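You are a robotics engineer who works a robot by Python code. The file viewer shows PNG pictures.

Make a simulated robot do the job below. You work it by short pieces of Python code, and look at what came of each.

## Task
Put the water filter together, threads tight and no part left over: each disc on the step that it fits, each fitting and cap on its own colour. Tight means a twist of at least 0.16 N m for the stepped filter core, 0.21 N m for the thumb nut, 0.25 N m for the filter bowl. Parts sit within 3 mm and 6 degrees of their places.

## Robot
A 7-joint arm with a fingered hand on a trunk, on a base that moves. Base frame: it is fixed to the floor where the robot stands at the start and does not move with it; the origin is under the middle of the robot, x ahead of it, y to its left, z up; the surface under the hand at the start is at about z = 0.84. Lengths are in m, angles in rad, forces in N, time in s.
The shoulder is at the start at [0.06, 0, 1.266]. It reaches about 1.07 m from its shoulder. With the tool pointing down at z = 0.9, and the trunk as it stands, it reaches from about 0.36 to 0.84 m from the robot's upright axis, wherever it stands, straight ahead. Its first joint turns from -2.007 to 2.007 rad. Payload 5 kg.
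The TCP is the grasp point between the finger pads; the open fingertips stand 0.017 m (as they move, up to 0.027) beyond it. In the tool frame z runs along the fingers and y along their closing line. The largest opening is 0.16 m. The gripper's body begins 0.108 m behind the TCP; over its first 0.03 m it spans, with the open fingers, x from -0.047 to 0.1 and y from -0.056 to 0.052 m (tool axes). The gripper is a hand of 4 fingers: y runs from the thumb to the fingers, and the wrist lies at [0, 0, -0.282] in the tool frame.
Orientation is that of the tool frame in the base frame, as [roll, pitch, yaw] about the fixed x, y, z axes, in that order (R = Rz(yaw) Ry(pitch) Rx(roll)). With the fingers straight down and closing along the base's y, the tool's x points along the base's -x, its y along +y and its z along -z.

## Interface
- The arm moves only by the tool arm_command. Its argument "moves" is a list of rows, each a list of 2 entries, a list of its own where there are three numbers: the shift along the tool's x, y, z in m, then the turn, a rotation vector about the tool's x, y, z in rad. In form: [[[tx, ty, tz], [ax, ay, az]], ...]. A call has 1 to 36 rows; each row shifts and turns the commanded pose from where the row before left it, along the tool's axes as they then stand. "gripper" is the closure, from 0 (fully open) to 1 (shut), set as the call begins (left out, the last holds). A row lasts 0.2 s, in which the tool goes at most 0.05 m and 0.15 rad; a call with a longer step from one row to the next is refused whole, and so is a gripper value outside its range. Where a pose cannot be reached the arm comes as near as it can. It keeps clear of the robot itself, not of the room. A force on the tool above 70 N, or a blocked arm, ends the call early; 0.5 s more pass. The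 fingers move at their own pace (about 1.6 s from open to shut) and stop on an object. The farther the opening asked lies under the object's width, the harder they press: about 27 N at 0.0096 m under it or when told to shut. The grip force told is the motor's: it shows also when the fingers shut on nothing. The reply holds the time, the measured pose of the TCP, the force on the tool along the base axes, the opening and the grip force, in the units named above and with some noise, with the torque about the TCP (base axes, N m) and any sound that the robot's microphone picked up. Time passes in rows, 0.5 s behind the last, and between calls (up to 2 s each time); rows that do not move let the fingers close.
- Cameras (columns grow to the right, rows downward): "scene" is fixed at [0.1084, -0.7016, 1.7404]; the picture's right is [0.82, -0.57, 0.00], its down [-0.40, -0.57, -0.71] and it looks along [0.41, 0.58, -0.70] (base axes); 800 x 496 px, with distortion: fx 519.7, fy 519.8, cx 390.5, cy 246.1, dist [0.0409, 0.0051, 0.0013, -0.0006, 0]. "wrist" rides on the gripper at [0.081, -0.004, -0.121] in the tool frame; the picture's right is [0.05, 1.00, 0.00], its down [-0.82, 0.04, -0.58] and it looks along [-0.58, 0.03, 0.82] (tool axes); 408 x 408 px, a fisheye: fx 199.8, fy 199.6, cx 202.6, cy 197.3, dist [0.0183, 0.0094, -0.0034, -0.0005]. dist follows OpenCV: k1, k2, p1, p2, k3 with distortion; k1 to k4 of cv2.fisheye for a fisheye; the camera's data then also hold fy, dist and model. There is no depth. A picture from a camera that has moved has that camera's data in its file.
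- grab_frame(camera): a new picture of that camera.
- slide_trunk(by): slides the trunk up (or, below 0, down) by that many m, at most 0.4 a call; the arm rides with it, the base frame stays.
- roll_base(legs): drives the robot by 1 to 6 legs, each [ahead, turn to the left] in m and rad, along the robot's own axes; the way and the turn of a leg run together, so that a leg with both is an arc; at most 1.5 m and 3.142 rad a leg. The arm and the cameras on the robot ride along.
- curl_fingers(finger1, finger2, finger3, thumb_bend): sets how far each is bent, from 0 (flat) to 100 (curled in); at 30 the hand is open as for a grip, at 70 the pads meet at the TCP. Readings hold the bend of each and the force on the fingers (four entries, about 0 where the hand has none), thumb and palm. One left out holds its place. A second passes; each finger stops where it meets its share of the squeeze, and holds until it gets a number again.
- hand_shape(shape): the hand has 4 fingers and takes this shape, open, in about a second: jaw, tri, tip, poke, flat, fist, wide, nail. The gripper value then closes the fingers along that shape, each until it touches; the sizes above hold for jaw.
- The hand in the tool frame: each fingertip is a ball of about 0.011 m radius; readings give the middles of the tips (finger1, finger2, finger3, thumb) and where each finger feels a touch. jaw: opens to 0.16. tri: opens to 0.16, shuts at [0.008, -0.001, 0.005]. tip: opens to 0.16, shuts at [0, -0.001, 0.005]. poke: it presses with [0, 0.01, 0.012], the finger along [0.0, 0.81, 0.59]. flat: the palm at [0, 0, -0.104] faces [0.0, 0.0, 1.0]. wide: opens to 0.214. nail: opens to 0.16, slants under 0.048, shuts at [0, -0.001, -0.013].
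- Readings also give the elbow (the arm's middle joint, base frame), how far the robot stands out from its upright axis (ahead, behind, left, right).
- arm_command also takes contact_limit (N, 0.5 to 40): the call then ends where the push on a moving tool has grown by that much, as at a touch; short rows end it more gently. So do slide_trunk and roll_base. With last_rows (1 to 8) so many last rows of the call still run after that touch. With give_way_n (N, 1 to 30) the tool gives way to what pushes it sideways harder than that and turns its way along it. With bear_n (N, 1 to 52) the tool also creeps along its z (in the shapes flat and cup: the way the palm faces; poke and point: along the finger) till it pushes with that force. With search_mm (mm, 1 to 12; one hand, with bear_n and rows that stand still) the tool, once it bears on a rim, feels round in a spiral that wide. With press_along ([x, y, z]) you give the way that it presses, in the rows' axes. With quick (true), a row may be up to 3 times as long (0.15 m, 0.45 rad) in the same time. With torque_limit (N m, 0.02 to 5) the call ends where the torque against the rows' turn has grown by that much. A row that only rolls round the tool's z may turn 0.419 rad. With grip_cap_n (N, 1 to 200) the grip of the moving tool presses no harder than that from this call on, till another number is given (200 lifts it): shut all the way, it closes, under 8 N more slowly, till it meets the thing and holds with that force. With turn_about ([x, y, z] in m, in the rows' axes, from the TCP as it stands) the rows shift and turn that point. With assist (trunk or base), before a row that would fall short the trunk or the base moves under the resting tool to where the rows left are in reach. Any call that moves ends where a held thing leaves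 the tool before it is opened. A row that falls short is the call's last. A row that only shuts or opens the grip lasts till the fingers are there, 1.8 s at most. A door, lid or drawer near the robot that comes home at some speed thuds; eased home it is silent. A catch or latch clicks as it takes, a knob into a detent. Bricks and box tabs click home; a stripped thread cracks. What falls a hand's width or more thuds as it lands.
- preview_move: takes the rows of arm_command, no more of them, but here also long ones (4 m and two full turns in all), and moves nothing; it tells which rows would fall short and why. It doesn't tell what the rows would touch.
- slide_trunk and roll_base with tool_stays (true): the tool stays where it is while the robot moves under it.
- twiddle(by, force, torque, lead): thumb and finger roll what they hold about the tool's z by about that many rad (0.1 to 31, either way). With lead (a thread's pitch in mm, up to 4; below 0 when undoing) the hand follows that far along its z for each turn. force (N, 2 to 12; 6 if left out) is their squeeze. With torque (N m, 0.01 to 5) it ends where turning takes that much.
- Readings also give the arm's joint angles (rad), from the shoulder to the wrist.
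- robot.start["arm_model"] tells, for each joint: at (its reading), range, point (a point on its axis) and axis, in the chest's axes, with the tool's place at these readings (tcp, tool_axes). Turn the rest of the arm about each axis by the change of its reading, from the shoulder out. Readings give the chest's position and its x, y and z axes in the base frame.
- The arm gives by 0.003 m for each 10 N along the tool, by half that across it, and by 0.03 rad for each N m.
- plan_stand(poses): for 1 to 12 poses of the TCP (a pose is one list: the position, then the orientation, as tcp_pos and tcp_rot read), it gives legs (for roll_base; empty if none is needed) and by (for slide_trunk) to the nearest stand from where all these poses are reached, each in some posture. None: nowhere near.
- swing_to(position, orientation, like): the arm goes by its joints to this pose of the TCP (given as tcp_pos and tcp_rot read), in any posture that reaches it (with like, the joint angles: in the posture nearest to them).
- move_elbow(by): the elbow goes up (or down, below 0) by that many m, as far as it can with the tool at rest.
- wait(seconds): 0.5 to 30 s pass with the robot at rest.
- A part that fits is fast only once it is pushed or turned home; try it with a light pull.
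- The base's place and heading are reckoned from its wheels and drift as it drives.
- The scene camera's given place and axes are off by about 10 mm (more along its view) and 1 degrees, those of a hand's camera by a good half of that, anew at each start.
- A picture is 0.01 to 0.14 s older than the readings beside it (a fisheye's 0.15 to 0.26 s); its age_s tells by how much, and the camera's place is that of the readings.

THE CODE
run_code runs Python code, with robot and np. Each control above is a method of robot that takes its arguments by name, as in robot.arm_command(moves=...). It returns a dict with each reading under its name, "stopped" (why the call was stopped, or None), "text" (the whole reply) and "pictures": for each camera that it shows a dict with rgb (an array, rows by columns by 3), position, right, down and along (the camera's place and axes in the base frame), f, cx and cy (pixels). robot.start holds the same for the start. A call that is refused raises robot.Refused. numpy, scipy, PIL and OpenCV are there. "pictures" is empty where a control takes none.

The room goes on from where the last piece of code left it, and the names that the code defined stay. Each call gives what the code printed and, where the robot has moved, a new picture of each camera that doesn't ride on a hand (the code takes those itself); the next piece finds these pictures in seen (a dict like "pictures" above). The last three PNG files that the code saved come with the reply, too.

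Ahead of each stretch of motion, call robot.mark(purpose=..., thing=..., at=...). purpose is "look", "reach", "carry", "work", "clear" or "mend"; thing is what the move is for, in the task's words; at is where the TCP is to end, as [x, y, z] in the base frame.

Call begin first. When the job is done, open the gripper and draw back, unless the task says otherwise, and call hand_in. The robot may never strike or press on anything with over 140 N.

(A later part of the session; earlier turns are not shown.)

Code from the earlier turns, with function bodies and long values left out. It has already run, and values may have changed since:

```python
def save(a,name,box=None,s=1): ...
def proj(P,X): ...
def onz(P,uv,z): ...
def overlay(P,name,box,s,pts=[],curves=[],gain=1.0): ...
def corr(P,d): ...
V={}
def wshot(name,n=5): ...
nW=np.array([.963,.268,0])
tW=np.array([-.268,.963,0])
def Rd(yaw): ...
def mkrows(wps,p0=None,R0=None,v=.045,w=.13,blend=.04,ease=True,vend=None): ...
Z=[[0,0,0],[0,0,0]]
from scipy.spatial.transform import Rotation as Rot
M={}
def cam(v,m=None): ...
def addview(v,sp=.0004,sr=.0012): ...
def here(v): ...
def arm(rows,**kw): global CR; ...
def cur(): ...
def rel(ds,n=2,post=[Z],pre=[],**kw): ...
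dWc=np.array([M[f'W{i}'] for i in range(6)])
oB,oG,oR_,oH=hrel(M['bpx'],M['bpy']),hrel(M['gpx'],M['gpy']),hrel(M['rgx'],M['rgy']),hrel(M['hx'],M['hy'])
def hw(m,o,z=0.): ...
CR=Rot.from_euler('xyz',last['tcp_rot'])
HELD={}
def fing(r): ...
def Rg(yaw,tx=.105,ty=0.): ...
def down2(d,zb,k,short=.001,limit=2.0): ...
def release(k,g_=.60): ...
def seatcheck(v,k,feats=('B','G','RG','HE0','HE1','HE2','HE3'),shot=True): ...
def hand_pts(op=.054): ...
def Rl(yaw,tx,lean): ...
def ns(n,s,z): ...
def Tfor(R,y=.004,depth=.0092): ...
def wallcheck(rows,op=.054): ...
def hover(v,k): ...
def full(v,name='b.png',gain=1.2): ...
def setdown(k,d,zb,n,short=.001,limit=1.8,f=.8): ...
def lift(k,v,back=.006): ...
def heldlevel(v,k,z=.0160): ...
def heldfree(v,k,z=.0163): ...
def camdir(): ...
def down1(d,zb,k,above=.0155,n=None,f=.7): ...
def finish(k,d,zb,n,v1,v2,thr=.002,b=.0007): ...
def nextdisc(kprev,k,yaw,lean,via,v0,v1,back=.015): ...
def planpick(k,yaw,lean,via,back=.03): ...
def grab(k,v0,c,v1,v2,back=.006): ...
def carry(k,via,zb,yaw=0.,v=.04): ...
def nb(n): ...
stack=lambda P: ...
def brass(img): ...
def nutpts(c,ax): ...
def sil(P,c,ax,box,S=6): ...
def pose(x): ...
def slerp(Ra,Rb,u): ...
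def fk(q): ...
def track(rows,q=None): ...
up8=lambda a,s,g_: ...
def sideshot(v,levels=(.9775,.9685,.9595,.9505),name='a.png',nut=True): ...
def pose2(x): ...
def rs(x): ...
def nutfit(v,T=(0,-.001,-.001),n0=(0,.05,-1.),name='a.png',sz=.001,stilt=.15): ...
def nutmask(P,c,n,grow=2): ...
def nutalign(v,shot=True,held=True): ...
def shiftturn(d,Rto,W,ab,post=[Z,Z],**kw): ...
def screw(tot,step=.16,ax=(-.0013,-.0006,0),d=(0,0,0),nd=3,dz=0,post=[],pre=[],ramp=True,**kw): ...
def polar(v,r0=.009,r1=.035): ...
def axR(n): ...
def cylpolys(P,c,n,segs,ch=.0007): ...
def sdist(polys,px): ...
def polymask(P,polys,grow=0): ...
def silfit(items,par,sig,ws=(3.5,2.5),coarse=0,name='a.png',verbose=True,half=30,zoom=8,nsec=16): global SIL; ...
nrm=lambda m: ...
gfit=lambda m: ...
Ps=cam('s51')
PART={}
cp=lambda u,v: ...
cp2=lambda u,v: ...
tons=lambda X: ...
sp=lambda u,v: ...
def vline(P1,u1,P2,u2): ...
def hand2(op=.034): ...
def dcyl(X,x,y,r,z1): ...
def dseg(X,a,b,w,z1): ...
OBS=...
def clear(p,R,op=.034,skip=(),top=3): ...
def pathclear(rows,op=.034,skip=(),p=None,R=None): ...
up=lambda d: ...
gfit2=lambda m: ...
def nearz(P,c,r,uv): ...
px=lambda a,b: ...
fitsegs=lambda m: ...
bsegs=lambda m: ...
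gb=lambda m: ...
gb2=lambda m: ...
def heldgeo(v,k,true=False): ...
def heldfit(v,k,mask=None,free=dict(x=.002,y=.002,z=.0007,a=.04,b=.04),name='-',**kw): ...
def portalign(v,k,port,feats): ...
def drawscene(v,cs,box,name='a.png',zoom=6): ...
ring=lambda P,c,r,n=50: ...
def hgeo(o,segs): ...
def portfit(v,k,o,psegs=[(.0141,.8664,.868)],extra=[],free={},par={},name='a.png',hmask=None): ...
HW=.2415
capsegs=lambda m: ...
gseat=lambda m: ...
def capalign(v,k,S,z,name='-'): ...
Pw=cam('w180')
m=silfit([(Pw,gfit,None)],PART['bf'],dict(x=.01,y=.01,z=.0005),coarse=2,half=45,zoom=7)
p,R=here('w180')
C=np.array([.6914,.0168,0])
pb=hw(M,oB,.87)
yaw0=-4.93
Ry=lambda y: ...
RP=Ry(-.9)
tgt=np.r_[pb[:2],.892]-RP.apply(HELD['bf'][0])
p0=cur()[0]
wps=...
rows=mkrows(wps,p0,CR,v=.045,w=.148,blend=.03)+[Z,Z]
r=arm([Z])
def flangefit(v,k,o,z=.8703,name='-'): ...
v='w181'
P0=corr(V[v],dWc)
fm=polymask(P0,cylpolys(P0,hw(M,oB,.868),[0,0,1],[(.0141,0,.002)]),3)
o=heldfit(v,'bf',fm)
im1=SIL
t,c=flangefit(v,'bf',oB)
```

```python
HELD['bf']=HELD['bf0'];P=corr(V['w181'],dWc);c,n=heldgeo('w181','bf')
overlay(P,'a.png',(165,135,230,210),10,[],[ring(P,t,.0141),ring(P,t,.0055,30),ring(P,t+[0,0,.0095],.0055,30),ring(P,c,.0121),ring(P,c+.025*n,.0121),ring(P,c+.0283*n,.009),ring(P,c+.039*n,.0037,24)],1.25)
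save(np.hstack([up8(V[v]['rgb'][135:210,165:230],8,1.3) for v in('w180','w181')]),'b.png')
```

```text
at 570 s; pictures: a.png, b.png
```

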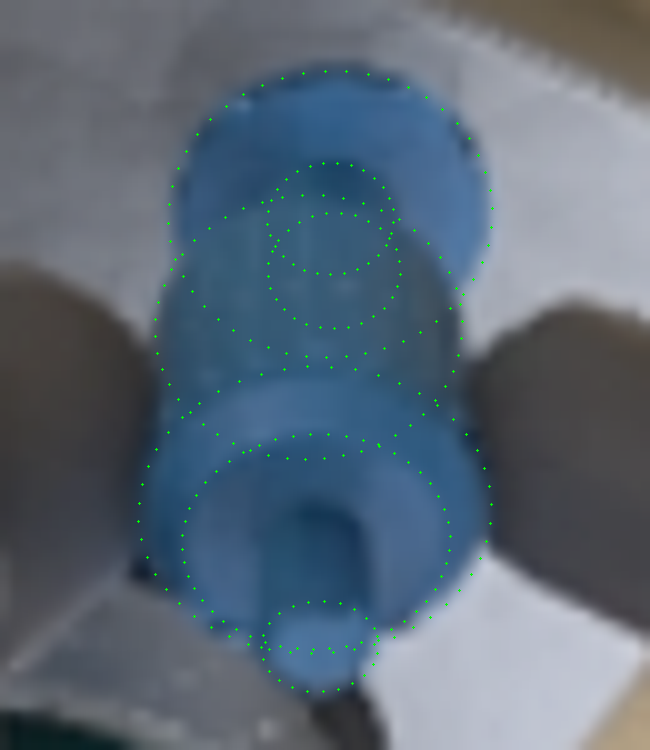

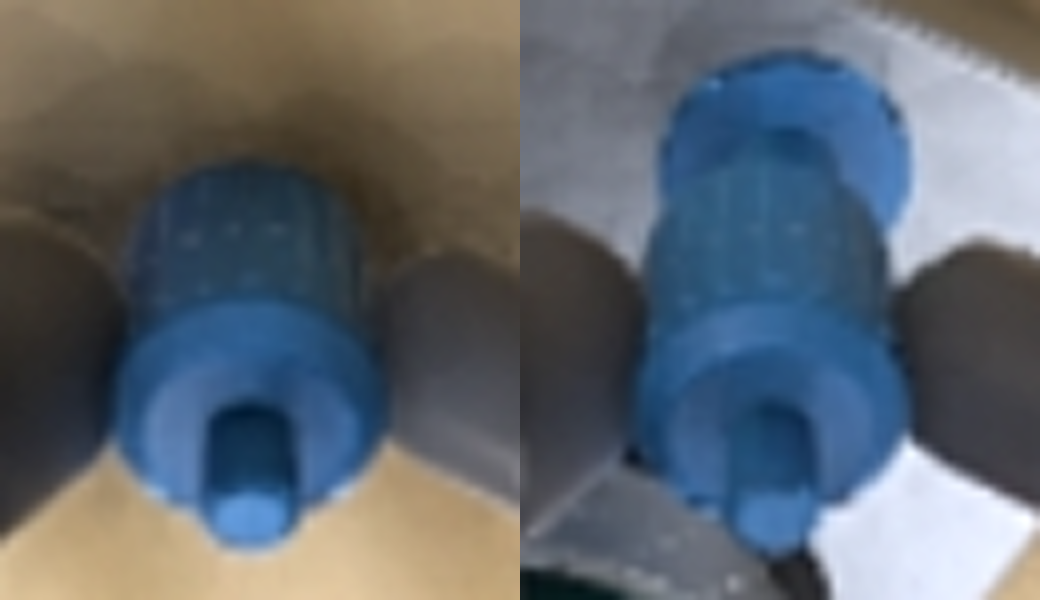

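```python
d=np.array([.002,.0013,0])
r=rel([d*.6+[0,0,-.003],d*.4+[0,0,-.003]]+[[0,0,-.003]]*4,n=1,post=[],contact_limit=3);fing(r)
r=arm([Z]);wshot('w182');addview('w182')
save(np.hstack([up8(V[v]['rgb'][125:215,160:235],7,1.3) for v in('w181','w182')]),'b.png')
_=flangefit('w182','bf',oB)
```

```text
t 571.1 pos [0.674, 0.0938, 0.8963] rot [3.092, 0.054, 2.242] F [-1.5, 0.3, 0.5] M [-0.01, 0.05, -0.02] op 0.0213 gf 10.0  
   > touch: [-, [-0.0002, 0.0113, 0.0046], -, [0.0, -0.012, 0.004]]
   > stops so far: 1
  tips [-0.0009, 0.0186, 0.0057] [0.0003, -0.0222, 0.0032] spare z 0.0045 ff [0.0, 7.7, 0.1, 0.0, 8.4, 0.1] touch [None, [-0.0002, 0.0113, 0.0046], None, [0.0, -0.012, 0.004]]
t 571.4 pos [0.6739, 0.0938, 0.8964] rot [3.092, 0.054, 2.242] F [-1.1, -0.5, 1.5] M [0.04, 0.04, 0.01] op 0.0213 gf 9.9  
   > mean force: [-0.76, 0.07, -0.05]
   > touch: [-, [-0.0004, 0.011, 0.0054], -, [0.0001, -0.0121, 0.0036]]
   > stops so far: 1
x=670.4(1.57) y=94.5(1.19) z=870.3(0.50) | bias 0.0 blur 0.81 rms 3.7
w182 gap mm 1.6 shift mm [-3.31  2.01] in tool [ 3.62 -1.33] axis [-0.003 -0.003]
at 571 s; pictures: scene, b.png
```

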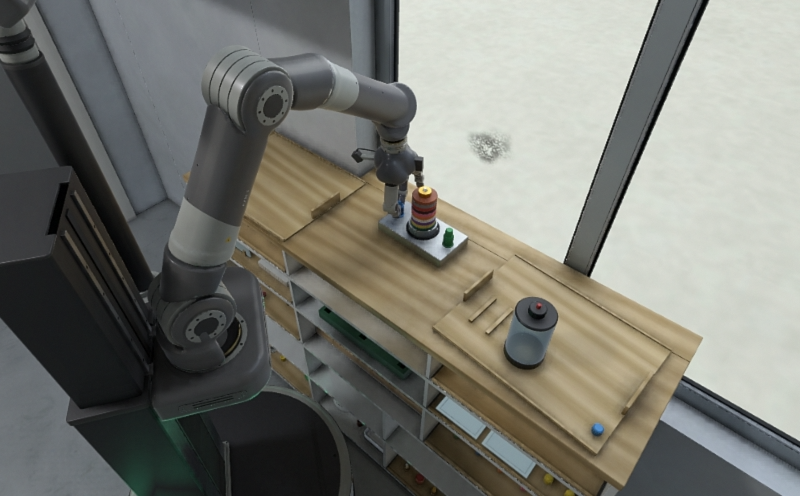

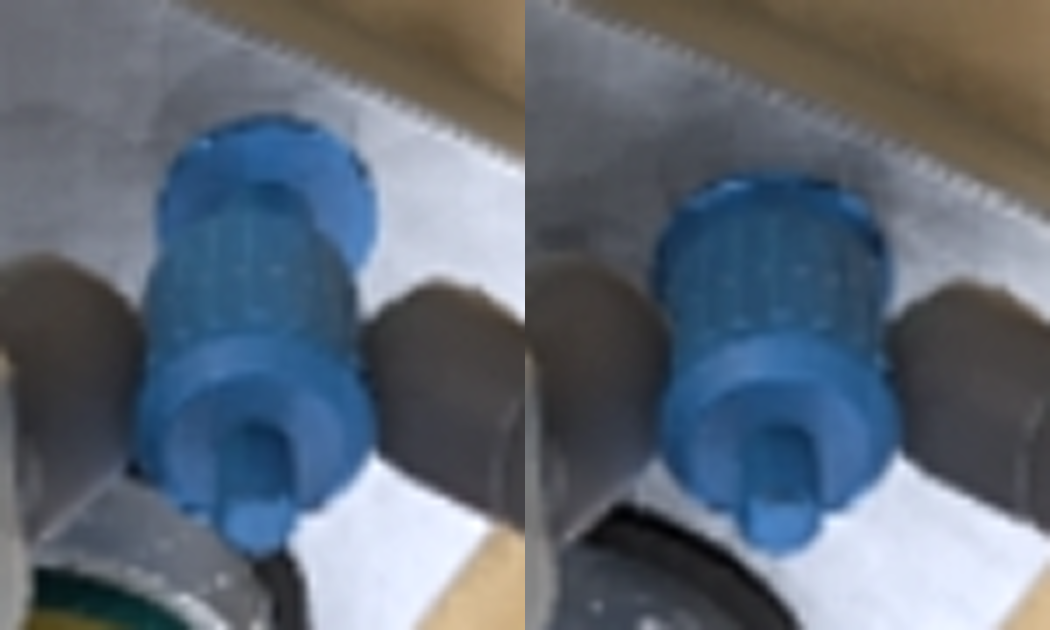

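```python
robot.mark(purpose='work',thing='blue fitting',at=[0.6738,0.0938,0.893])
r=rel([[-.0002,0,-.0015]]+[[0,0,-.0015]]*4,n=1,post=[Z,Z],contact_limit=10,grip_cap_n=15);fing(r)
wshot('w183');addview('w183')
save(np.hstack([up8(V[v]['rgb'][125:215,160:235],7,1.3) for v in('w182','w183')]),'b.png')
```

```text
t 573.3 pos [0.6737, 0.0949, 0.891] rot [3.086, 0.058, 2.243] F [-1.2, -0.3, 2.3] M [0.0, -0.02, 0.01] op 0.0205 gf 14.7 STOP: stopped in row 7: the force on the tool changed by as much as was asked; the commanded pose now lies on the row's line, as far along as the tool got
   > mean force: [-0.92, 1.11, 10.01]
   > touch: [-, [0.0005, 0.0128, 0.0063], -, [0.0, -0.0127, 0.0034]]
   > heard: snap
   > stops so far: 1
   > stopped in row 7: the force on the tool changed by as much as was asked; the commanded pose now lies on the row's line, as far along as the tool got
  tips [-0.0009, 0.0186, 0.0057] [0.0003, -0.0222, 0.0032] spare z 0.0045 ff [0.0, 13.1, 0.0, 0.1, 13.4, 0.1] touch [None, [0.0005, 0.0128, 0.0063], None, [0.0, -0.0127, 0.0034]]
at 573 s; pictures: scene, b.png
```

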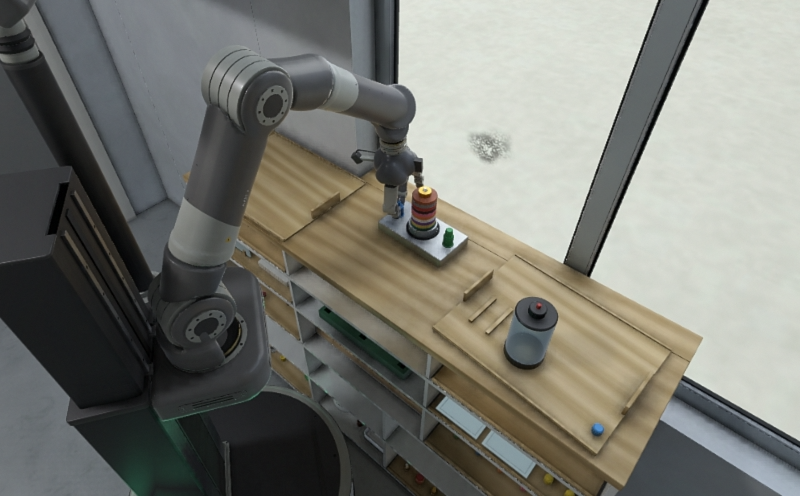

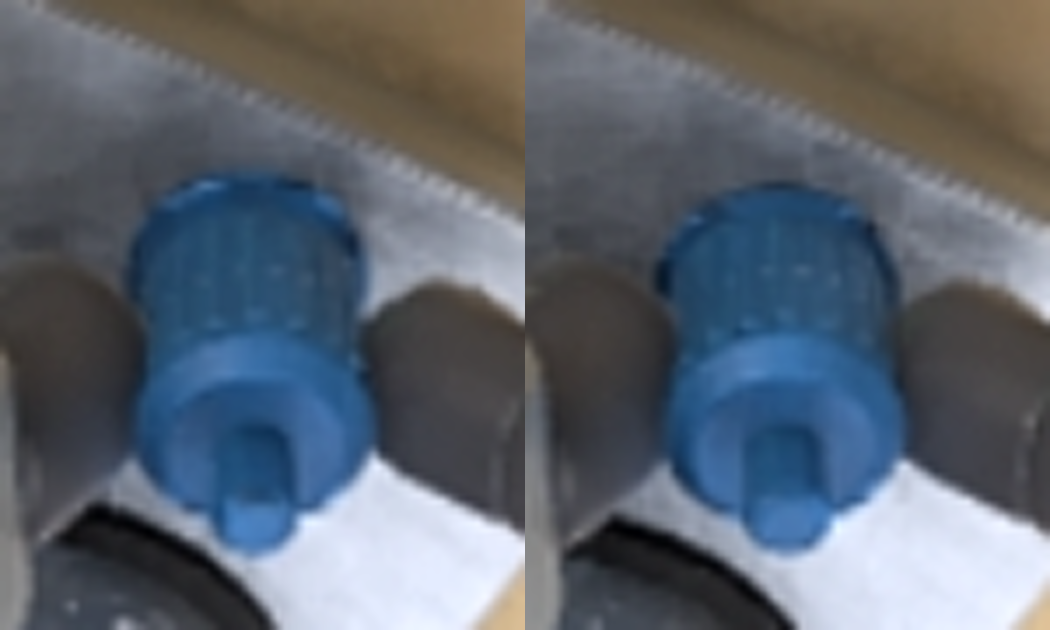

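```python
P0=corr(V['w183'],dWc);c,n=heldgeo('w183','bf')
S1=silfit([(P0,gseat,None)],{**PART['bf'],'x':c[0],'y':c[1],'z':c[2],'a':0.,'b':0.,'f':.001},dict(x=.001,y=.001,z=.0003,f=.003),half=45,zoom=6)
r=rel([[0,0,.0017]]*2,n=1,post=[Z,Z]);fing(r)
BFP=c[:2].copy();OBS['bfit']=lambda X:np.minimum(dcyl(X,*BFP,.0125,.898),dcyl(X,*BFP,.005,.91))
bcp=np.array([.6482,-.5595,0]);RBC=Rg(-.75,.033,0)
print(BFP,clear(bcp+[0,0,.865],RBC,.032,skip=('bc',)))
p0=cur()[0]
wps=[(p0+[-.003,.003,.07],CR),([.665,.075,1.05],Rg(-.87,.04,.04)),([.645,-.44,1.05],RBC),(bcp+[0,0,.98],RBC),(bcp+[0,0,.9],RBC)]
rows=[Z]+mkrows(wps,p0,CR,v=.048,w=.14,blend=.045)+[Z,Z]
pathclear(rows,.032)
```

```text
x=673.5(0.20) y=91.3(0.20) z=870.2(0.29) f=-0.4(0.72) | bias 0.03 blur 0.73 rms 11.6
t 574.1 pos [0.6737, 0.094, 0.8925] rot [3.088, 0.056, 2.242] F [-1.5, 0.7, -3.6] M [0.04, -0.01, 0.0] op 0.02 gf 14.7  
   > mean force: [-0.1, 0.06, -4.2]
   > touch: [-, [0.0002, 0.0121, 0.0058], -, [0.0, -0.012, 0.0043]]
   > stops so far: 1
  tips [-0.0009, 0.0186, 0.0057] [0.0003, -0.0222, 0.0032] spare z 0.0045 ff [0.0, 11.6, 0.0, 0.0, 12.1, 0.0] touch [None, [0.0002, 0.0121, 0.0058], None, [0.0, -0.012, 0.0043]]
[0.6734 0.0916] [(33, 'handle', 'spare'), (41, 'bowl', 'spare'), (153, 'rails', 'spare')]
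rows 23 [(3, 'bfit', 'thumb', 0), (17, 'glass', 'spare', 0), (23, 'stack', 'palm', 0), (27, 'bc', 'thumb', 20)] every row is in reach
at 574 s; pictures: scene, a.png
```

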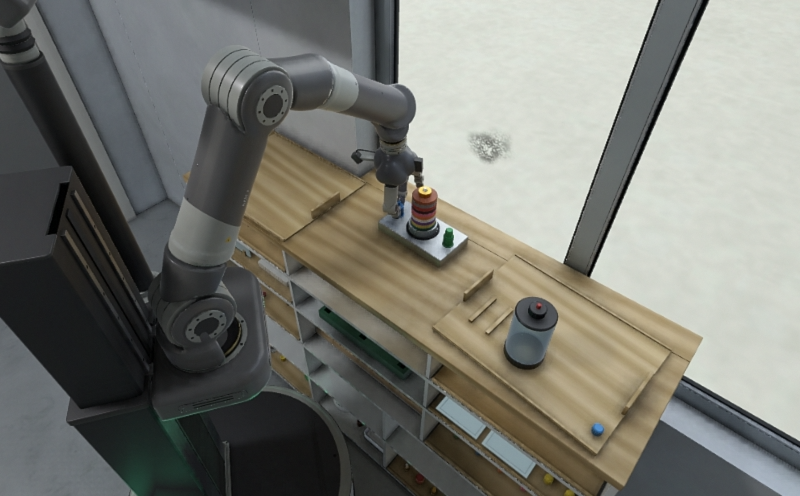

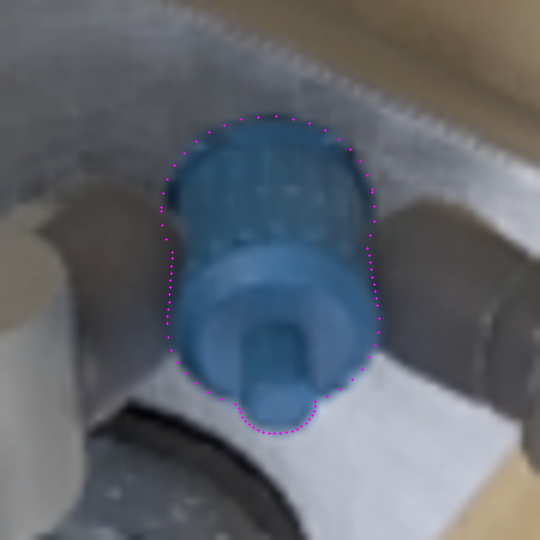

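```python
robot.mark(purpose='reach',thing='blue cap',at=[0.6482,-0.5595,0.865])
r=arm(rows,gripper=.79);fing(r)
wshot('w184');addview('w184');full('w184','b.png');Pw=cam('w184')
PART['bc'].update(a=0.,b=0.,r=.0091,h=.0155)
m=silfit([(Pw,gfit,None)],{**PART['bc'],'x':bcp[0],'y':bcp[1]},dict(x=.01,y=.01),coarse=4,name=None)
PART['bc']=silfit([(Pw,gfit,None),(Ps,gfit2,None)],{**m,'dx':.6489-m['x'],'dy':-.5614-m['y']},dict(x=.01,y=.01,dx=.004,dy=.004,r=.001,h=.001),half=28,zoom=8)
```

```text
t 579.7 pos [0.649, -0.5608, 0.8998] rot [3.103, 0.002, 2.395] F [-0.8, 0.2, 0.3] M [-0.05, 0.01, 0.02] op 0.0337 gf 0.1  
   > mean force: [0.79, -0.62, -0.49]
   > stops so far: 1
  tips [-0.0003, 0.0274, 0.0059] [-0.0001, -0.0289, 0.0048] spare z -0.0115 ff [0.0, 0.0, 0.1, 0.0, 0.1, 0.1] touch None
x=648.0(0.23) y=-561.0(0.22) | bias 0.01 blur 0.84 rms 4.4
x=648.0(0.29) y=-561.0(0.26) dx=0.9(0.46) dy=-0.4(0.44) r=9.1(0.22) h=15.5(0.78) | bias 0.0 blur 0.86 rms 4.8
at 580 s; pictures: scene, b.png, a.png
```

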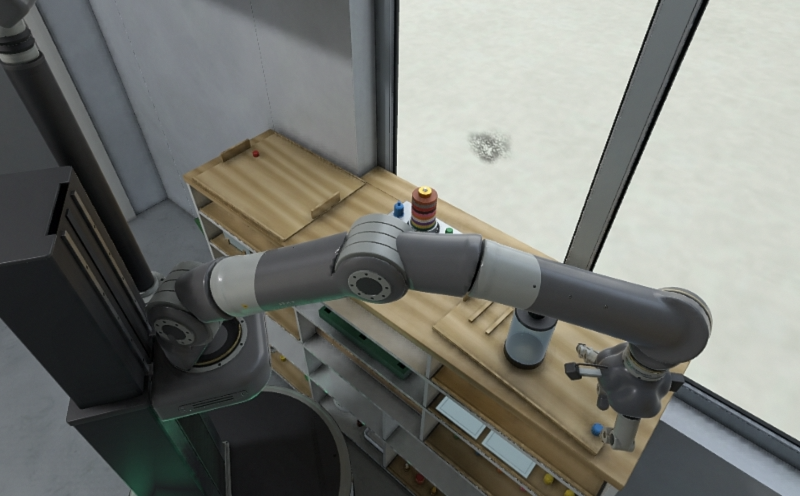

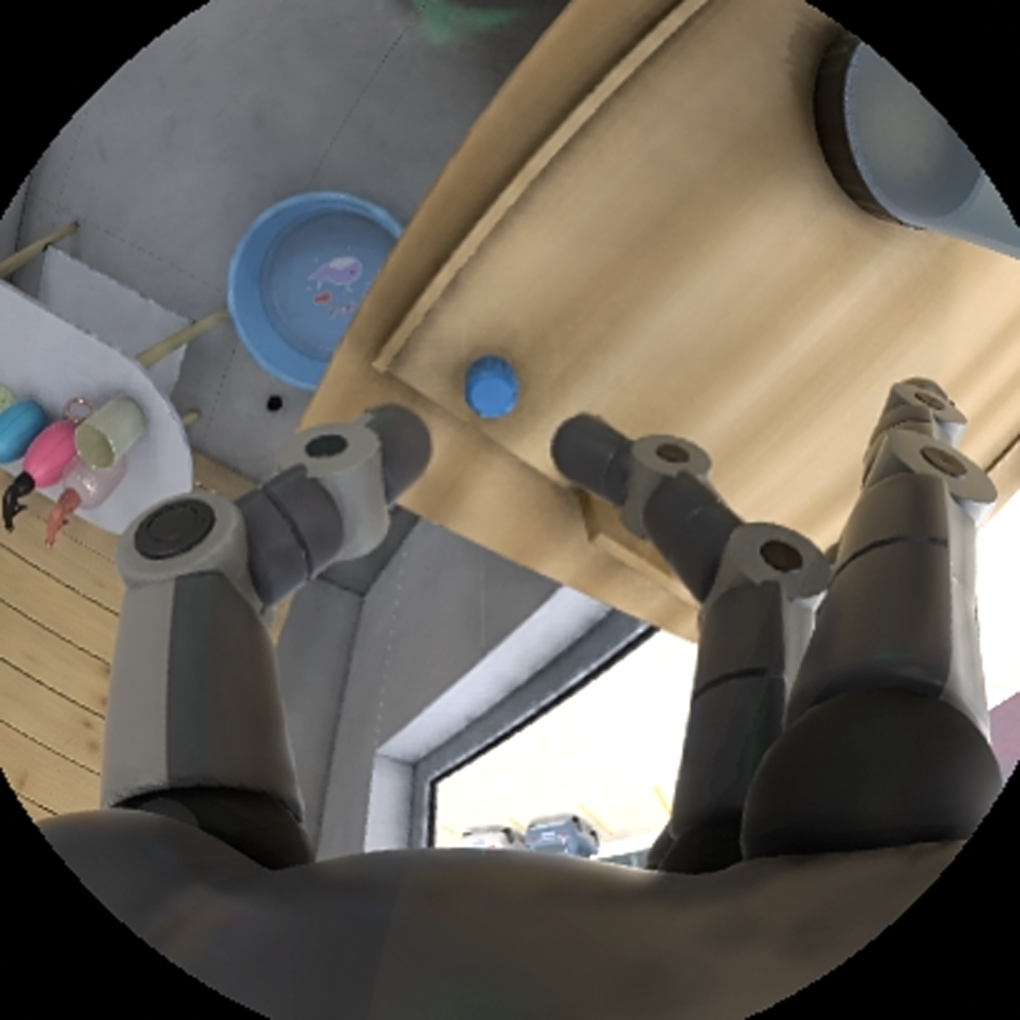

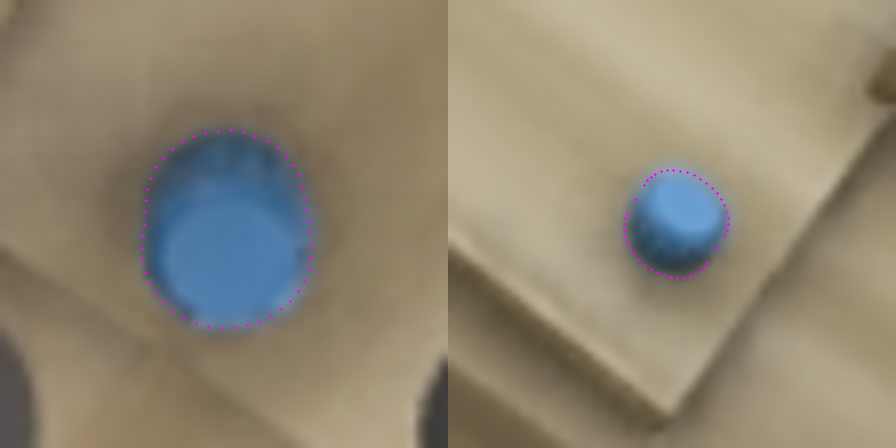

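```python
m=PART['bc'];cc=np.array([m['x'],m['y'],.846]);Rz=Rd(-.75)
E=[onz(Pw,np.array(u)/2.5-.3,.846) for u in[(388,371),(577,490),(480,428),(560,148)]]
for e in E: print(e.round(4),(1e3*Rz.inv().apply(e-cc)).round(1))
save(up8(V['w184']['rgb'][120:210,135:245],9,1.2),'a.png')
```

```text
[ 0.6204 -0.5868  0.846 ] [  2.6 -37.7  -0. ]
[ 0.7107 -0.5666  0.846 ] [-49.7  38.6   0. ]
[ 0.6611 -0.5776  0.846 ] [-20.9  -3.2  -0. ]
[ 0.6001 -0.4903  0.846 ] [83.2 19.1  0. ]
at 580 s; pictures: a.png
```

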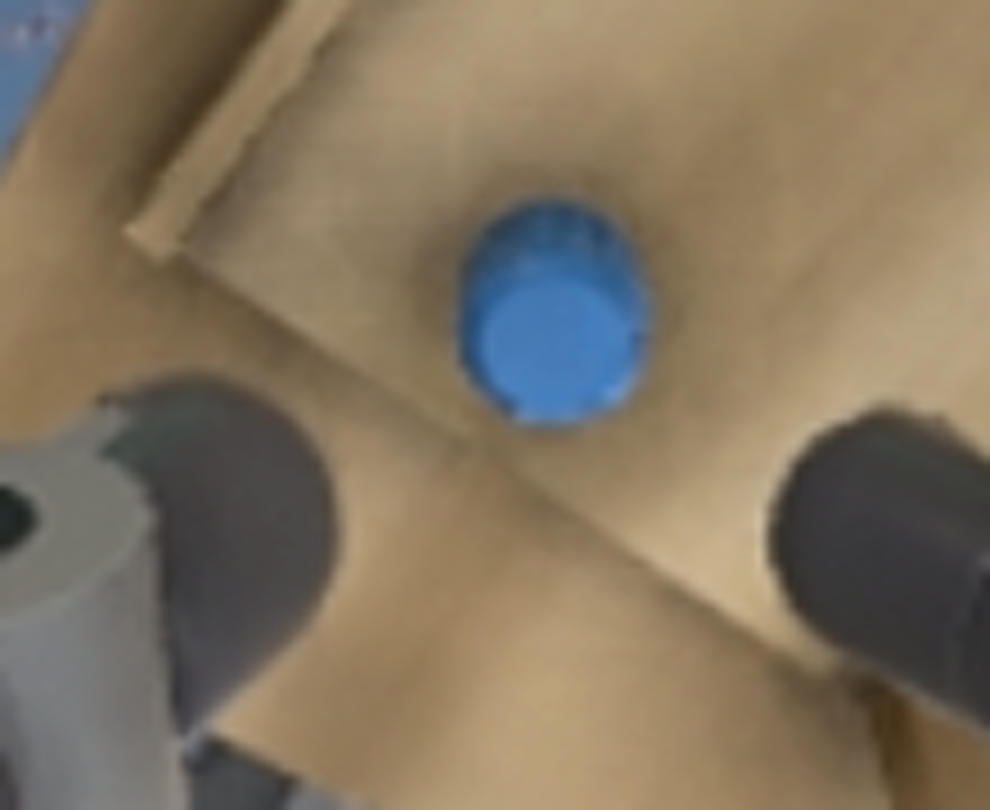

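```python
p,R=here('w184');d=np.array([m['x'],m['y'],.8595])-R.apply([-.001,-.001,.005])-p;d[2]-=.0015;h=np.r_[d[:2],0];z=d[2];print(d)
r=rel([h*.5+[0,0,z*.2],h*.5+[0,0,z*.22],[0,0,z*.22],[0,0,z*.18],[0,0,z*.11],[0,0,z*.07]],n=1,post=[],contact_limit=2.,gripper=.825);fing(r)
r=arm([Z]);wshot('w185');addview('w185');Pw=cam('w185')
m=silfit([(Pw,gfit,None)],PART['bc'],dict(x=.01,y=.01,z=.0007,h=.001),coarse=2,half=45,zoom=7)
p,R=here('w185');print('grip point in tool',(1e3*R.inv().apply(np.array([m['x'],m['y'],m['z']+.0135])-p)).round(1))
```

```text
[-0.001   0.0019 -0.0373]
t 582.0 pos [0.6494, -0.5576, 0.8654] rot [3.103, 0.004, 2.395] F [0.2, -0.1, 0.4] M [-0.03, 0.01, -0.01] op 0.0279 gf 0.0 STOP: stopped in row 6: the force on the tool changed by as much as was asked; the commanded pose now lies on the row's line, as far along as the tool got
   > touch: [-, -, -, [0.0033, -0.0307, 0.019]]
   > stops so far: 1
   > stopped in row 6: the force on the tool changed by as much as was asked; the commanded pose now lies on the row's line, as far along as the tool got
  tips [-0.0004, 0.0243, 0.0064] [0.0, -0.0266, 0.0044] spare z -0.0136 ff [0.0, 0.0, 0.0, 0.0, 0.5, 0.1] touch [None, None, None, [0.0033, -0.0307, 0.019]]
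t 582.6 pos [0.6494, -0.5576, 0.8654] rot [3.103, 0.004, 2.395] F [-0.5, -0.1, 0.5] M [-0.04, 0.03, 0.02] op 0.0284 gf 0.0  
   > mean force: [-0.23, 0.11, 0.33]
   > touch: [-, -, -, [0.0047, -0.0295, 0.0186]]
   > stops so far: 1
x=647.1(0.44) y=-560.8(0.40) z=845.9(0.68) h=15.1(0.70) | bias -0.02 blur 0.89 rms 3.6
grip point in tool [-0.1 -2.6  6. ]
at 583 s; pictures: scene, a.png
```

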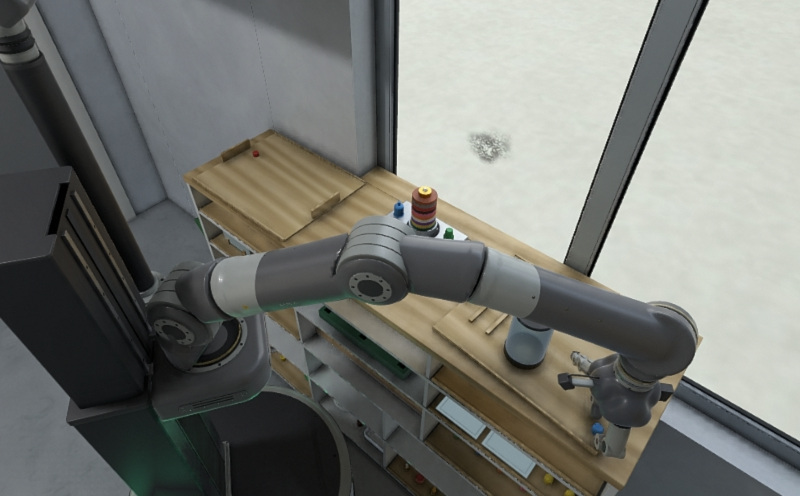

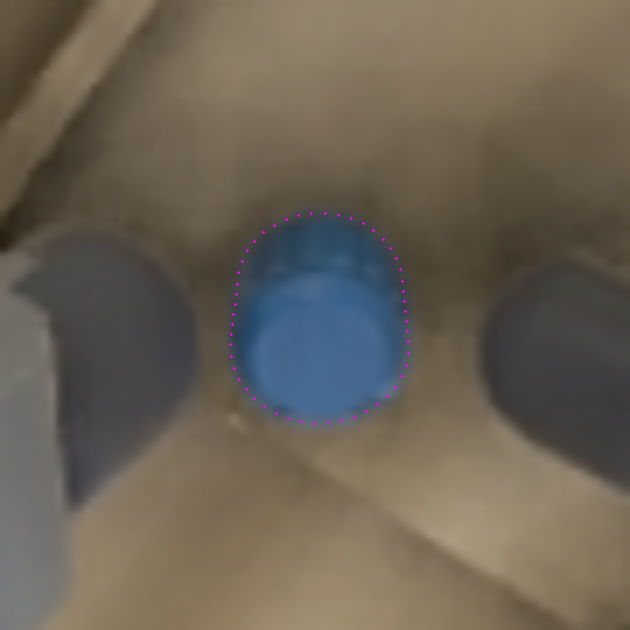

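```python
PART['bc'].update(h=.0152,x=m['x'],y=m['y'])
r=arm([[[.0005,-.0014,.0001],[0,0,0]],Z]);fing(r)
r=arm([Z,Z],gripper=1.,grip_cap_n=6);fing(r)
wshot('w186');addview('w186');Pw=cam('w186')
m=silfit([(Pw,gfit,None)],PART['bc'],dict(x=.01,y=.01,z=.0005),coarse=2,half=45,zoom=6,name='-');im=SIL
p,R=here('w186');HELD['bc']=(R.inv().apply(gfit(m)[0]-p),R.inv().apply([0,0,1.]));print(HELD['bc'])
robot.mark(purpose='carry',thing='blue cap',at=[0.6734,0.0925,0.916])
if r['opening']>.01:
    r=rel([[0,0,.003],[0,0,.006],[0,0,.005]],n=1,post=[Z,Z]);fing(r)
    wshot('w187');addview('w187')
    o=heldfit('w187','bc',name='-');save(np.hstack([im,SIL]),'a.png')
```

```text
t 583.3 pos [0.6473, -0.5572, 0.8665] rot [3.103, 0.004, 2.395] F [-0.4, -0.4, 1.7] M [-0.03, -0.01, 0.01] op 0.0283 gf 0.0  
   > touch: [-, -, -, [0.0038, -0.0296, 0.0182]]
   > stops so far: 1
  tips [-0.0004, 0.0243, 0.0064] [-0.001, -0.0271, 0.0036] spare z -0.0136 ff [0.0, 0.0, 0.0, 0.1, 0.7, 0.0] touch [None, None, None, [0.0038, -0.0296, 0.0182]]
t 585.0 pos [0.6473, -0.5571, 0.8663] rot [3.103, 0.004, 2.395] F [0.6, 0.1, 0.6] M [0.0, 0.04, 0.01] op 0.0138 gf 3.2  
   > mean force: [0.05, 0.02, 0.43]
   > touch: [-, [-0.0009, 0.0077, 0.0054], -, [-0.0018, -0.0088, 0.005]]
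   > stops so far: 1
  tips [0.0, 0.0166, 0.0076] [0.0001, -0.0206, 0.0041] spare z -0.001 ff [0.1, 3.4, 0.0, 0.1, 3.3, 0.0] touch [None, [-0.0009, 0.0077, 0.0054], None, [-0.0018, -0.0088, 0.005]]
x=646.3(0.42) y=-560.6(0.37) z=845.9(0.49) | bias -0.03 blur 0.81 rms 5.9
(array([-0.0013, -0.0032,  0.0189]), array([-0.0015,  0.0377, -0.9993]))
t 586.2 pos [0.6474, -0.5575, 0.8808] rot [3.103, 0.004, 2.395] F [0.0, 0.3, -1.0] M [0.0, 0.0, -0.04] op 0.014 gf 3.4  
   > mean force: [0.01, 0.28, -0.1]
   > touch: [-, [-0.0002, 0.0074, 0.0063], -, [-0.0008, -0.0084, 0.0048]]
   > stops so far: 1
  tips [-0.0004, 0.017, 0.0064] [0.0001, -0.0206, 0.0041] spare z -0.0048 ff [0.0, 3.3, 0.1, 0.0, 3.3, 0.0] touch [None, [-0.0002, 0.0074, 0.0063], None, [-0.0008, -0.0084, 0.0048]]
x=647.3(0.46) y=-559.9(0.40) z=860.1(0.67) a=-0.020(0.03) b=-0.015(0.03) | bias -0.04 blur 0.8 rms 7.9
  held bc bottom in tool [-1.2 -2.5 19.1] was [-1.3 -3.2 18.9] axis [ 0.004  0.014 -1.   ] was [-0.001  0.038 -0.999]
at 586 s; pictures: scene, a.png
```

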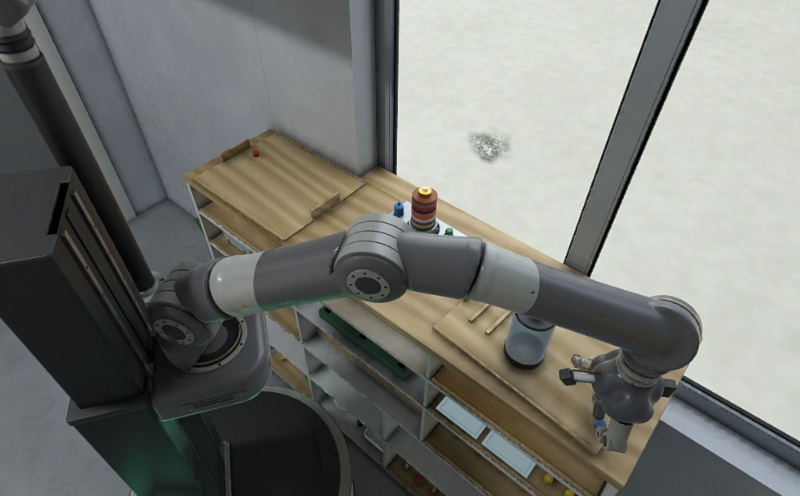

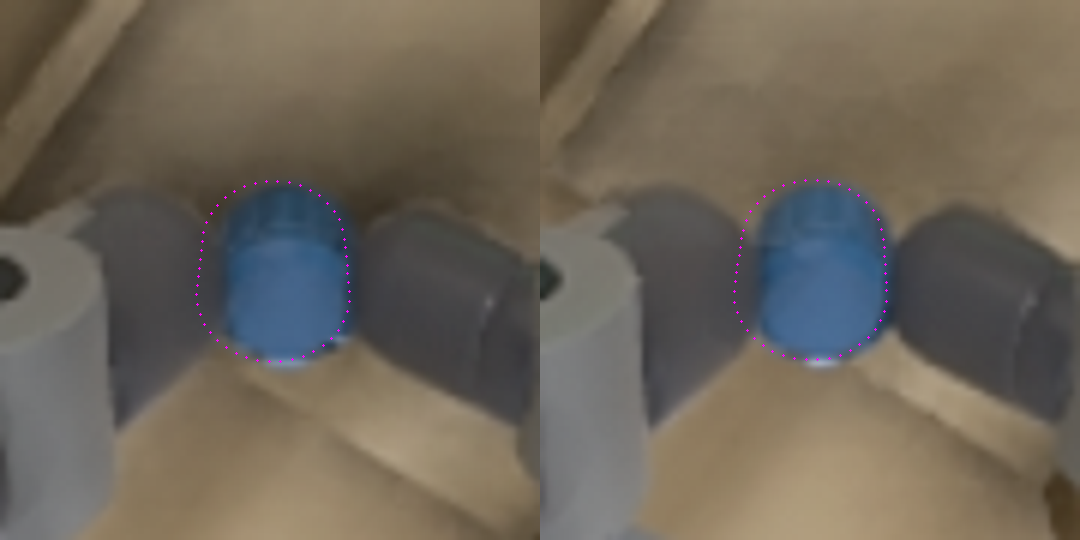

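```python
def capcheck(v,k,name='a.png',box=(170,140,225,195),hc=.013):
    P=corr(V[v],dWc);c,n=heldgeo(v,k);A=axR(n);t=np.linspace(0,6.283,40)
    rg=lambda r,z:proj(P,np.c_[r*np.cos(t),r*np.sin(t),np.full(40,z)]@A+c)
    overlay(P,name,box,12,[],[rg(PART[k]['r'],0),rg(PART[k]['r']-.0018,PART[k]['h'])],1.25)
def chroma(P,col):
    a=P['rgb'].astype(float);R_,G_,B_=a[...,0],a[...,1],a[...,2];s=a.sum(2)+30
    x=dict(b=(B_-R_)/s,g=(G_-(R_+B_)/2)/s,r=(R_-1.35*G_)/s)[col]
    Q=dict(P);Q['rgb']=np.repeat(np.clip(60+x*450,0,255)[...,None],3,2).astype(np.uint8);return Q
HELD['bc']=(np.array([-.001,-.001,.019]),np.array([0,.037,-.9993]))
v='w187';P=corr(V[v],dWc);c,n=heldgeo(v,'bc');n=n/n[2]
hm=np.zeros((408,408),bool);hm[163:177,:192]=True;hm[163:177,203:]=True
m=silfit([(chroma(P,'b'),gfit,hm)],{**PART['bc'],'x':c[0],'y':c[1],'z':c[2],'a':n[0],'b':n[1]},dict(x=.002,y=.002,z=.0005,a=.04,b=.04),half=30,zoom=9,name='b.png')
p,R=here(v);n=nrm(m)/np.linalg.norm(nrm(m));o=(R.inv().apply(gfit(m)[0]-p),R.inv().apply(n));print(o)
HELD['bc']=o;capcheck(v,'bc')
save(np.hstack([up8(V[v]['rgb'][140:195,170:225],9,1.3) for v in('w173','w186','w187')]),'c.png')
```

```text
x=648.5(0.30) y=-559.3(0.26) z=860.1(0.47) a=-0.027(0.03) b=-0.007(0.03) | bias -0.11 blur 1.06 rms 8.4
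(array([-0.0016, -0.0012,  0.0192]), array([ 0.015 ,  0.0153, -0.9998]))
at 586 s; pictures: b.png, a.png, c.png
```

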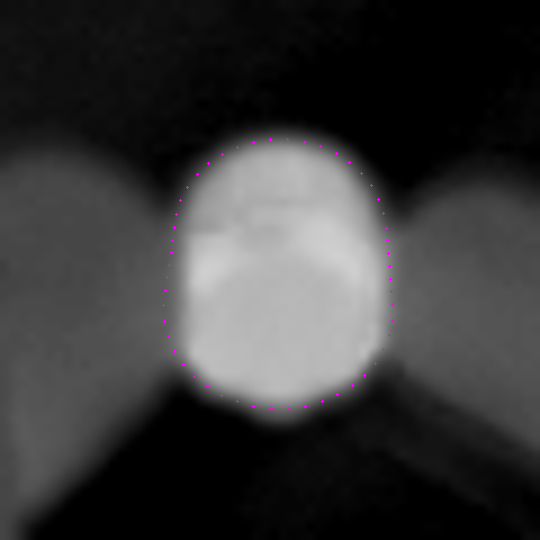

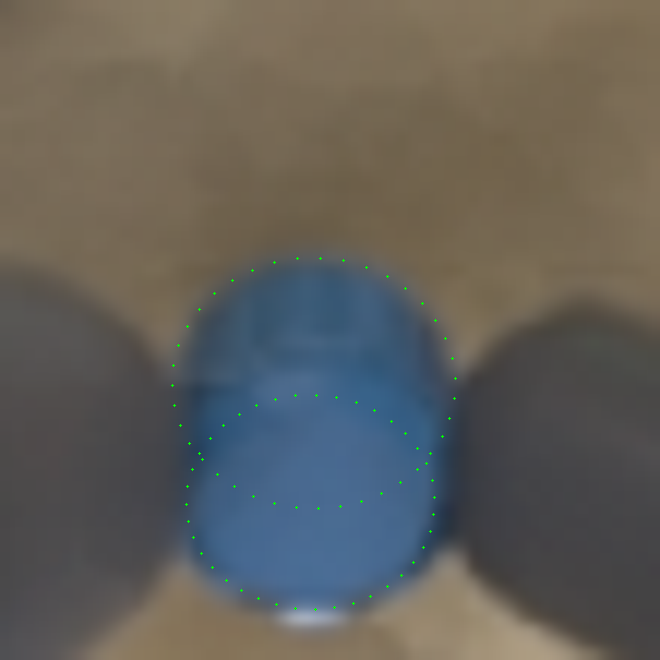

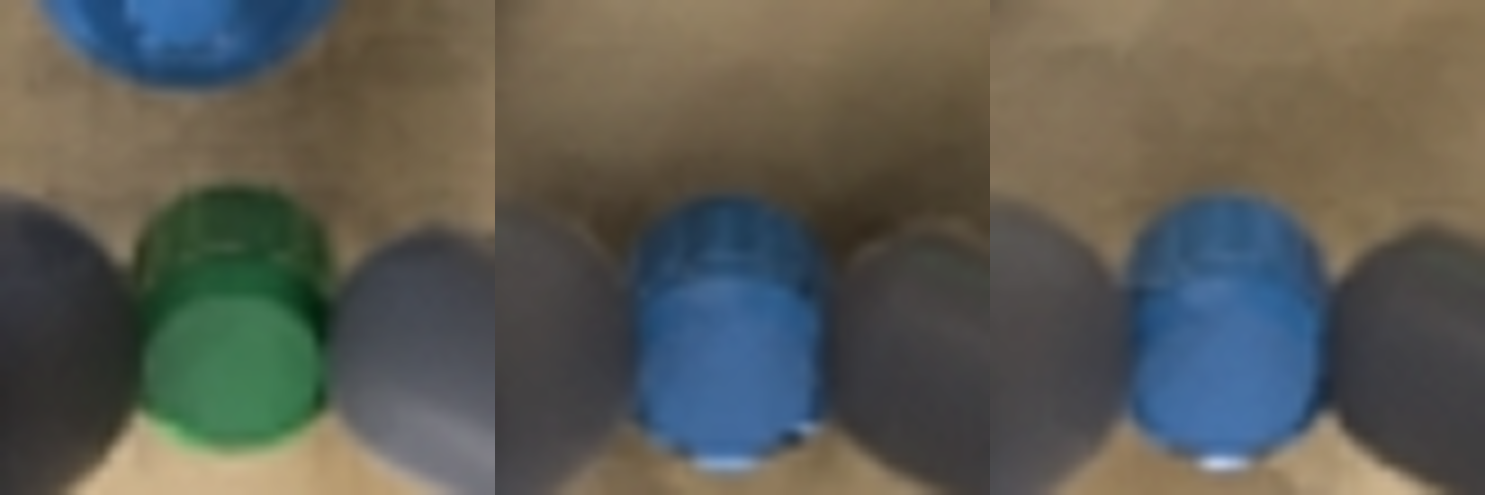

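```python
HELD['bc']=(np.array([-.0016,-.0011,.0191]),np.array([.003,.033,-.9994]))
del OBS['bc']
RP=Rg(-.85,.033,0);BFP=np.array([.6734,.0918])
tgt=np.r_[BFP,.919]-RP.apply(HELD['bc'][0]);p0=cur()[0]
wps=[(p0+[0,0,.10],CR),([.648,-.44,1.05],CR),([.667,.07,1.05],RP),(tgt+[0,0,.06],RP),(tgt,RP)]
rows=mkrows(wps,p0,CR,v=.044,w=.13,blend=.045)+[Z,Z]
pathclear(rows,.018);print(clear(tgt-[0,0,.022],RP,.018,skip=('bfit',)))
r=arm(rows);fing(r)
wshot('w188');addview('w188')
t,c,m=capalign('w188','bc',S1,S1['z'],name='a.png')
P=corr(V['w188'],dWc);c,n=heldgeo('w188','bc')
overlay(P,'b.png',(165,125,230,200),10,[],[ring(P,t-[0,0,.0107],.0038,30),ring(P,t-[0,0,.0107],.009),ring(P,t-[0,0,.014],.0122),ring(P,c,.0091),ring(P,c+[0,0,.0155],.0075)],1.2)
```

```text
rows 23 [(17, 'bfit', 'thumb', 20), (19, 'glass', 'spare', 18), (25, 'stack', 'thumb', 19), (26, 'bowl', 'spare', 3)] every row is in reach
[(19, 'glass', 'spare'), (25, 'stack', 'thumb'), (109, 'wall', 'spare')]
t 591.3 pos [0.6723, 0.0938, 0.9415] rot [3.104, -0.005, 2.292] F [0.7, 0.6, -0.5] M [-0.01, 0.0, 0.03] op 0.0148 gf 2.5  
   > mean force: [0.07, 0.15, -0.44]
   > touch: [-, [-0.002, 0.0085, 0.0061], -, [-0.0025, -0.009, 0.0057]]
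   > stops so far: 1
  tips [-0.0007, 0.0171, 0.0054] [0.0001, -0.0206, 0.0041] spare z -0.0063 ff [0.0, 2.4, 0.0, 0.0, 2.7, 0.0] touch [None, [-0.002, 0.0085, 0.0061], None, [-0.0025, -0.009, 0.0057]]
x=672.3(0.28) y=92.6(0.28) z=869.9(0.75) | bias -0.07 blur 0.73 rms 5.2
cap bottom over spigot top mm 11.5 shift mm [0.88 1.32] in tool [0.41 1.53] axis [ 0.002 -0.006]
at 591 s; pictures: scene, a.png, b.png
```

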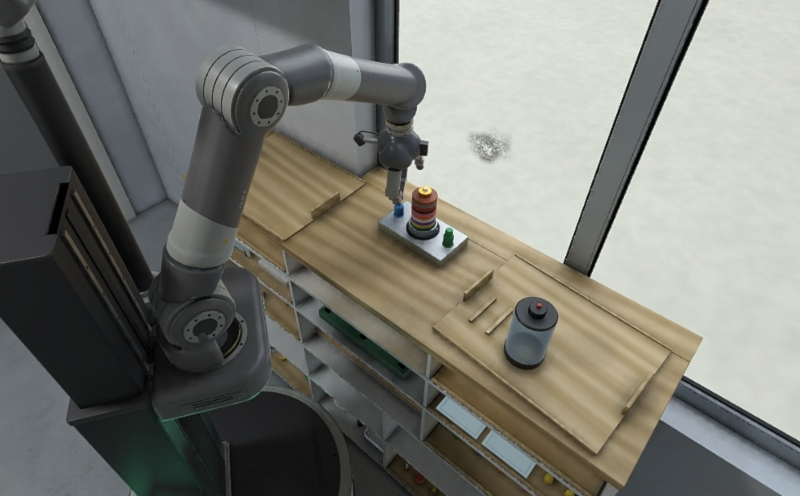

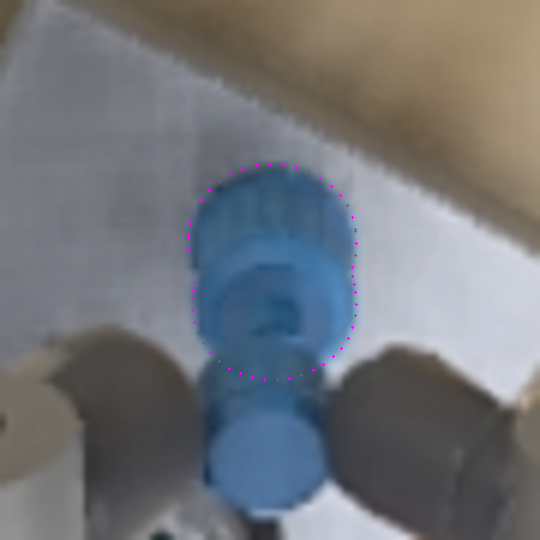

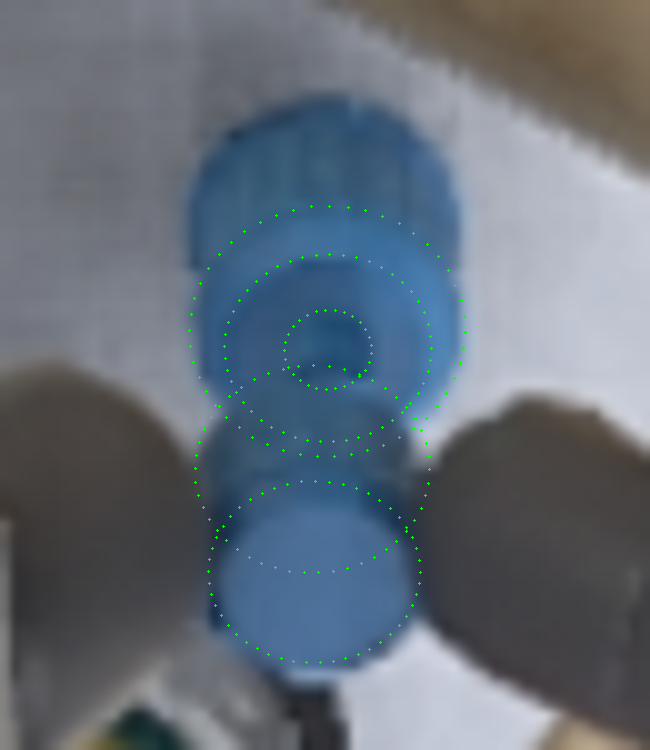

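```python
d=CR.apply([.0011,.0015,0]);d[2]=0
r=rel([d*.6+[0,0,-.004],d*.4+[0,0,-.004]]+[[0,0,-.004],[0,0,-.003],[0,0,-.003]],n=1,post=[],contact_limit=2.5);fing(r)
r=arm([Z]);fing(r);wshot('w189');addview('w189')
save(np.hstack([up8(V[v]['rgb'][125:215,160:235],7,1.3) for v in('w188','w189')]),'b.png')
```

```text
t 592.6 pos [0.6726, 0.0953, 0.9218] rot [3.103, 0.0, 2.294] F [0.3, 0.4, -0.3] M [-0.01, -0.03, -0.02] op 0.0149 gf 3.2  
   > touch: [-, [-0.0022, 0.0082, 0.007], -, [-0.0026, -0.0082, 0.0047]]
   > stops so far: 1
  tips [-0.0007, 0.0171, 0.0054] [0.0001, -0.0206, 0.0041] spare z -0.0037 ff [0.0, 2.8, 0.0, 0.0, 2.3, 0.0] touch [None, [-0.0022, 0.0082, 0.007], None, [-0.0026, -0.0082, 0.0047]]
t 592.9 pos [0.6726, 0.0954, 0.9216] rot [3.103, 0.0, 2.294] F [0.0, 0.0, 0.4] M [0.02, 0.01, 0.01] op 0.0149 gf 2.5  
   > mean force: [-0.23, 0.29, -0.08]
   > touch: [-, [-0.0018, 0.0085, 0.0066], -, [-0.0022, -0.0088, 0.0045]]
   > stops so far: 1
  tips [-0.0007, 0.0171, 0.0054] [0.0001, -0.0206, 0.0041] spare z -0.0037 ff [0.0, 2.6, 0.0, 0.0, 2.4, 0.0] touch [None, [-0.0018, 0.0085, 0.0066], None, [-0.0022, -0.0088, 0.0045]]
at 593 s; pictures: scene, b.png
```

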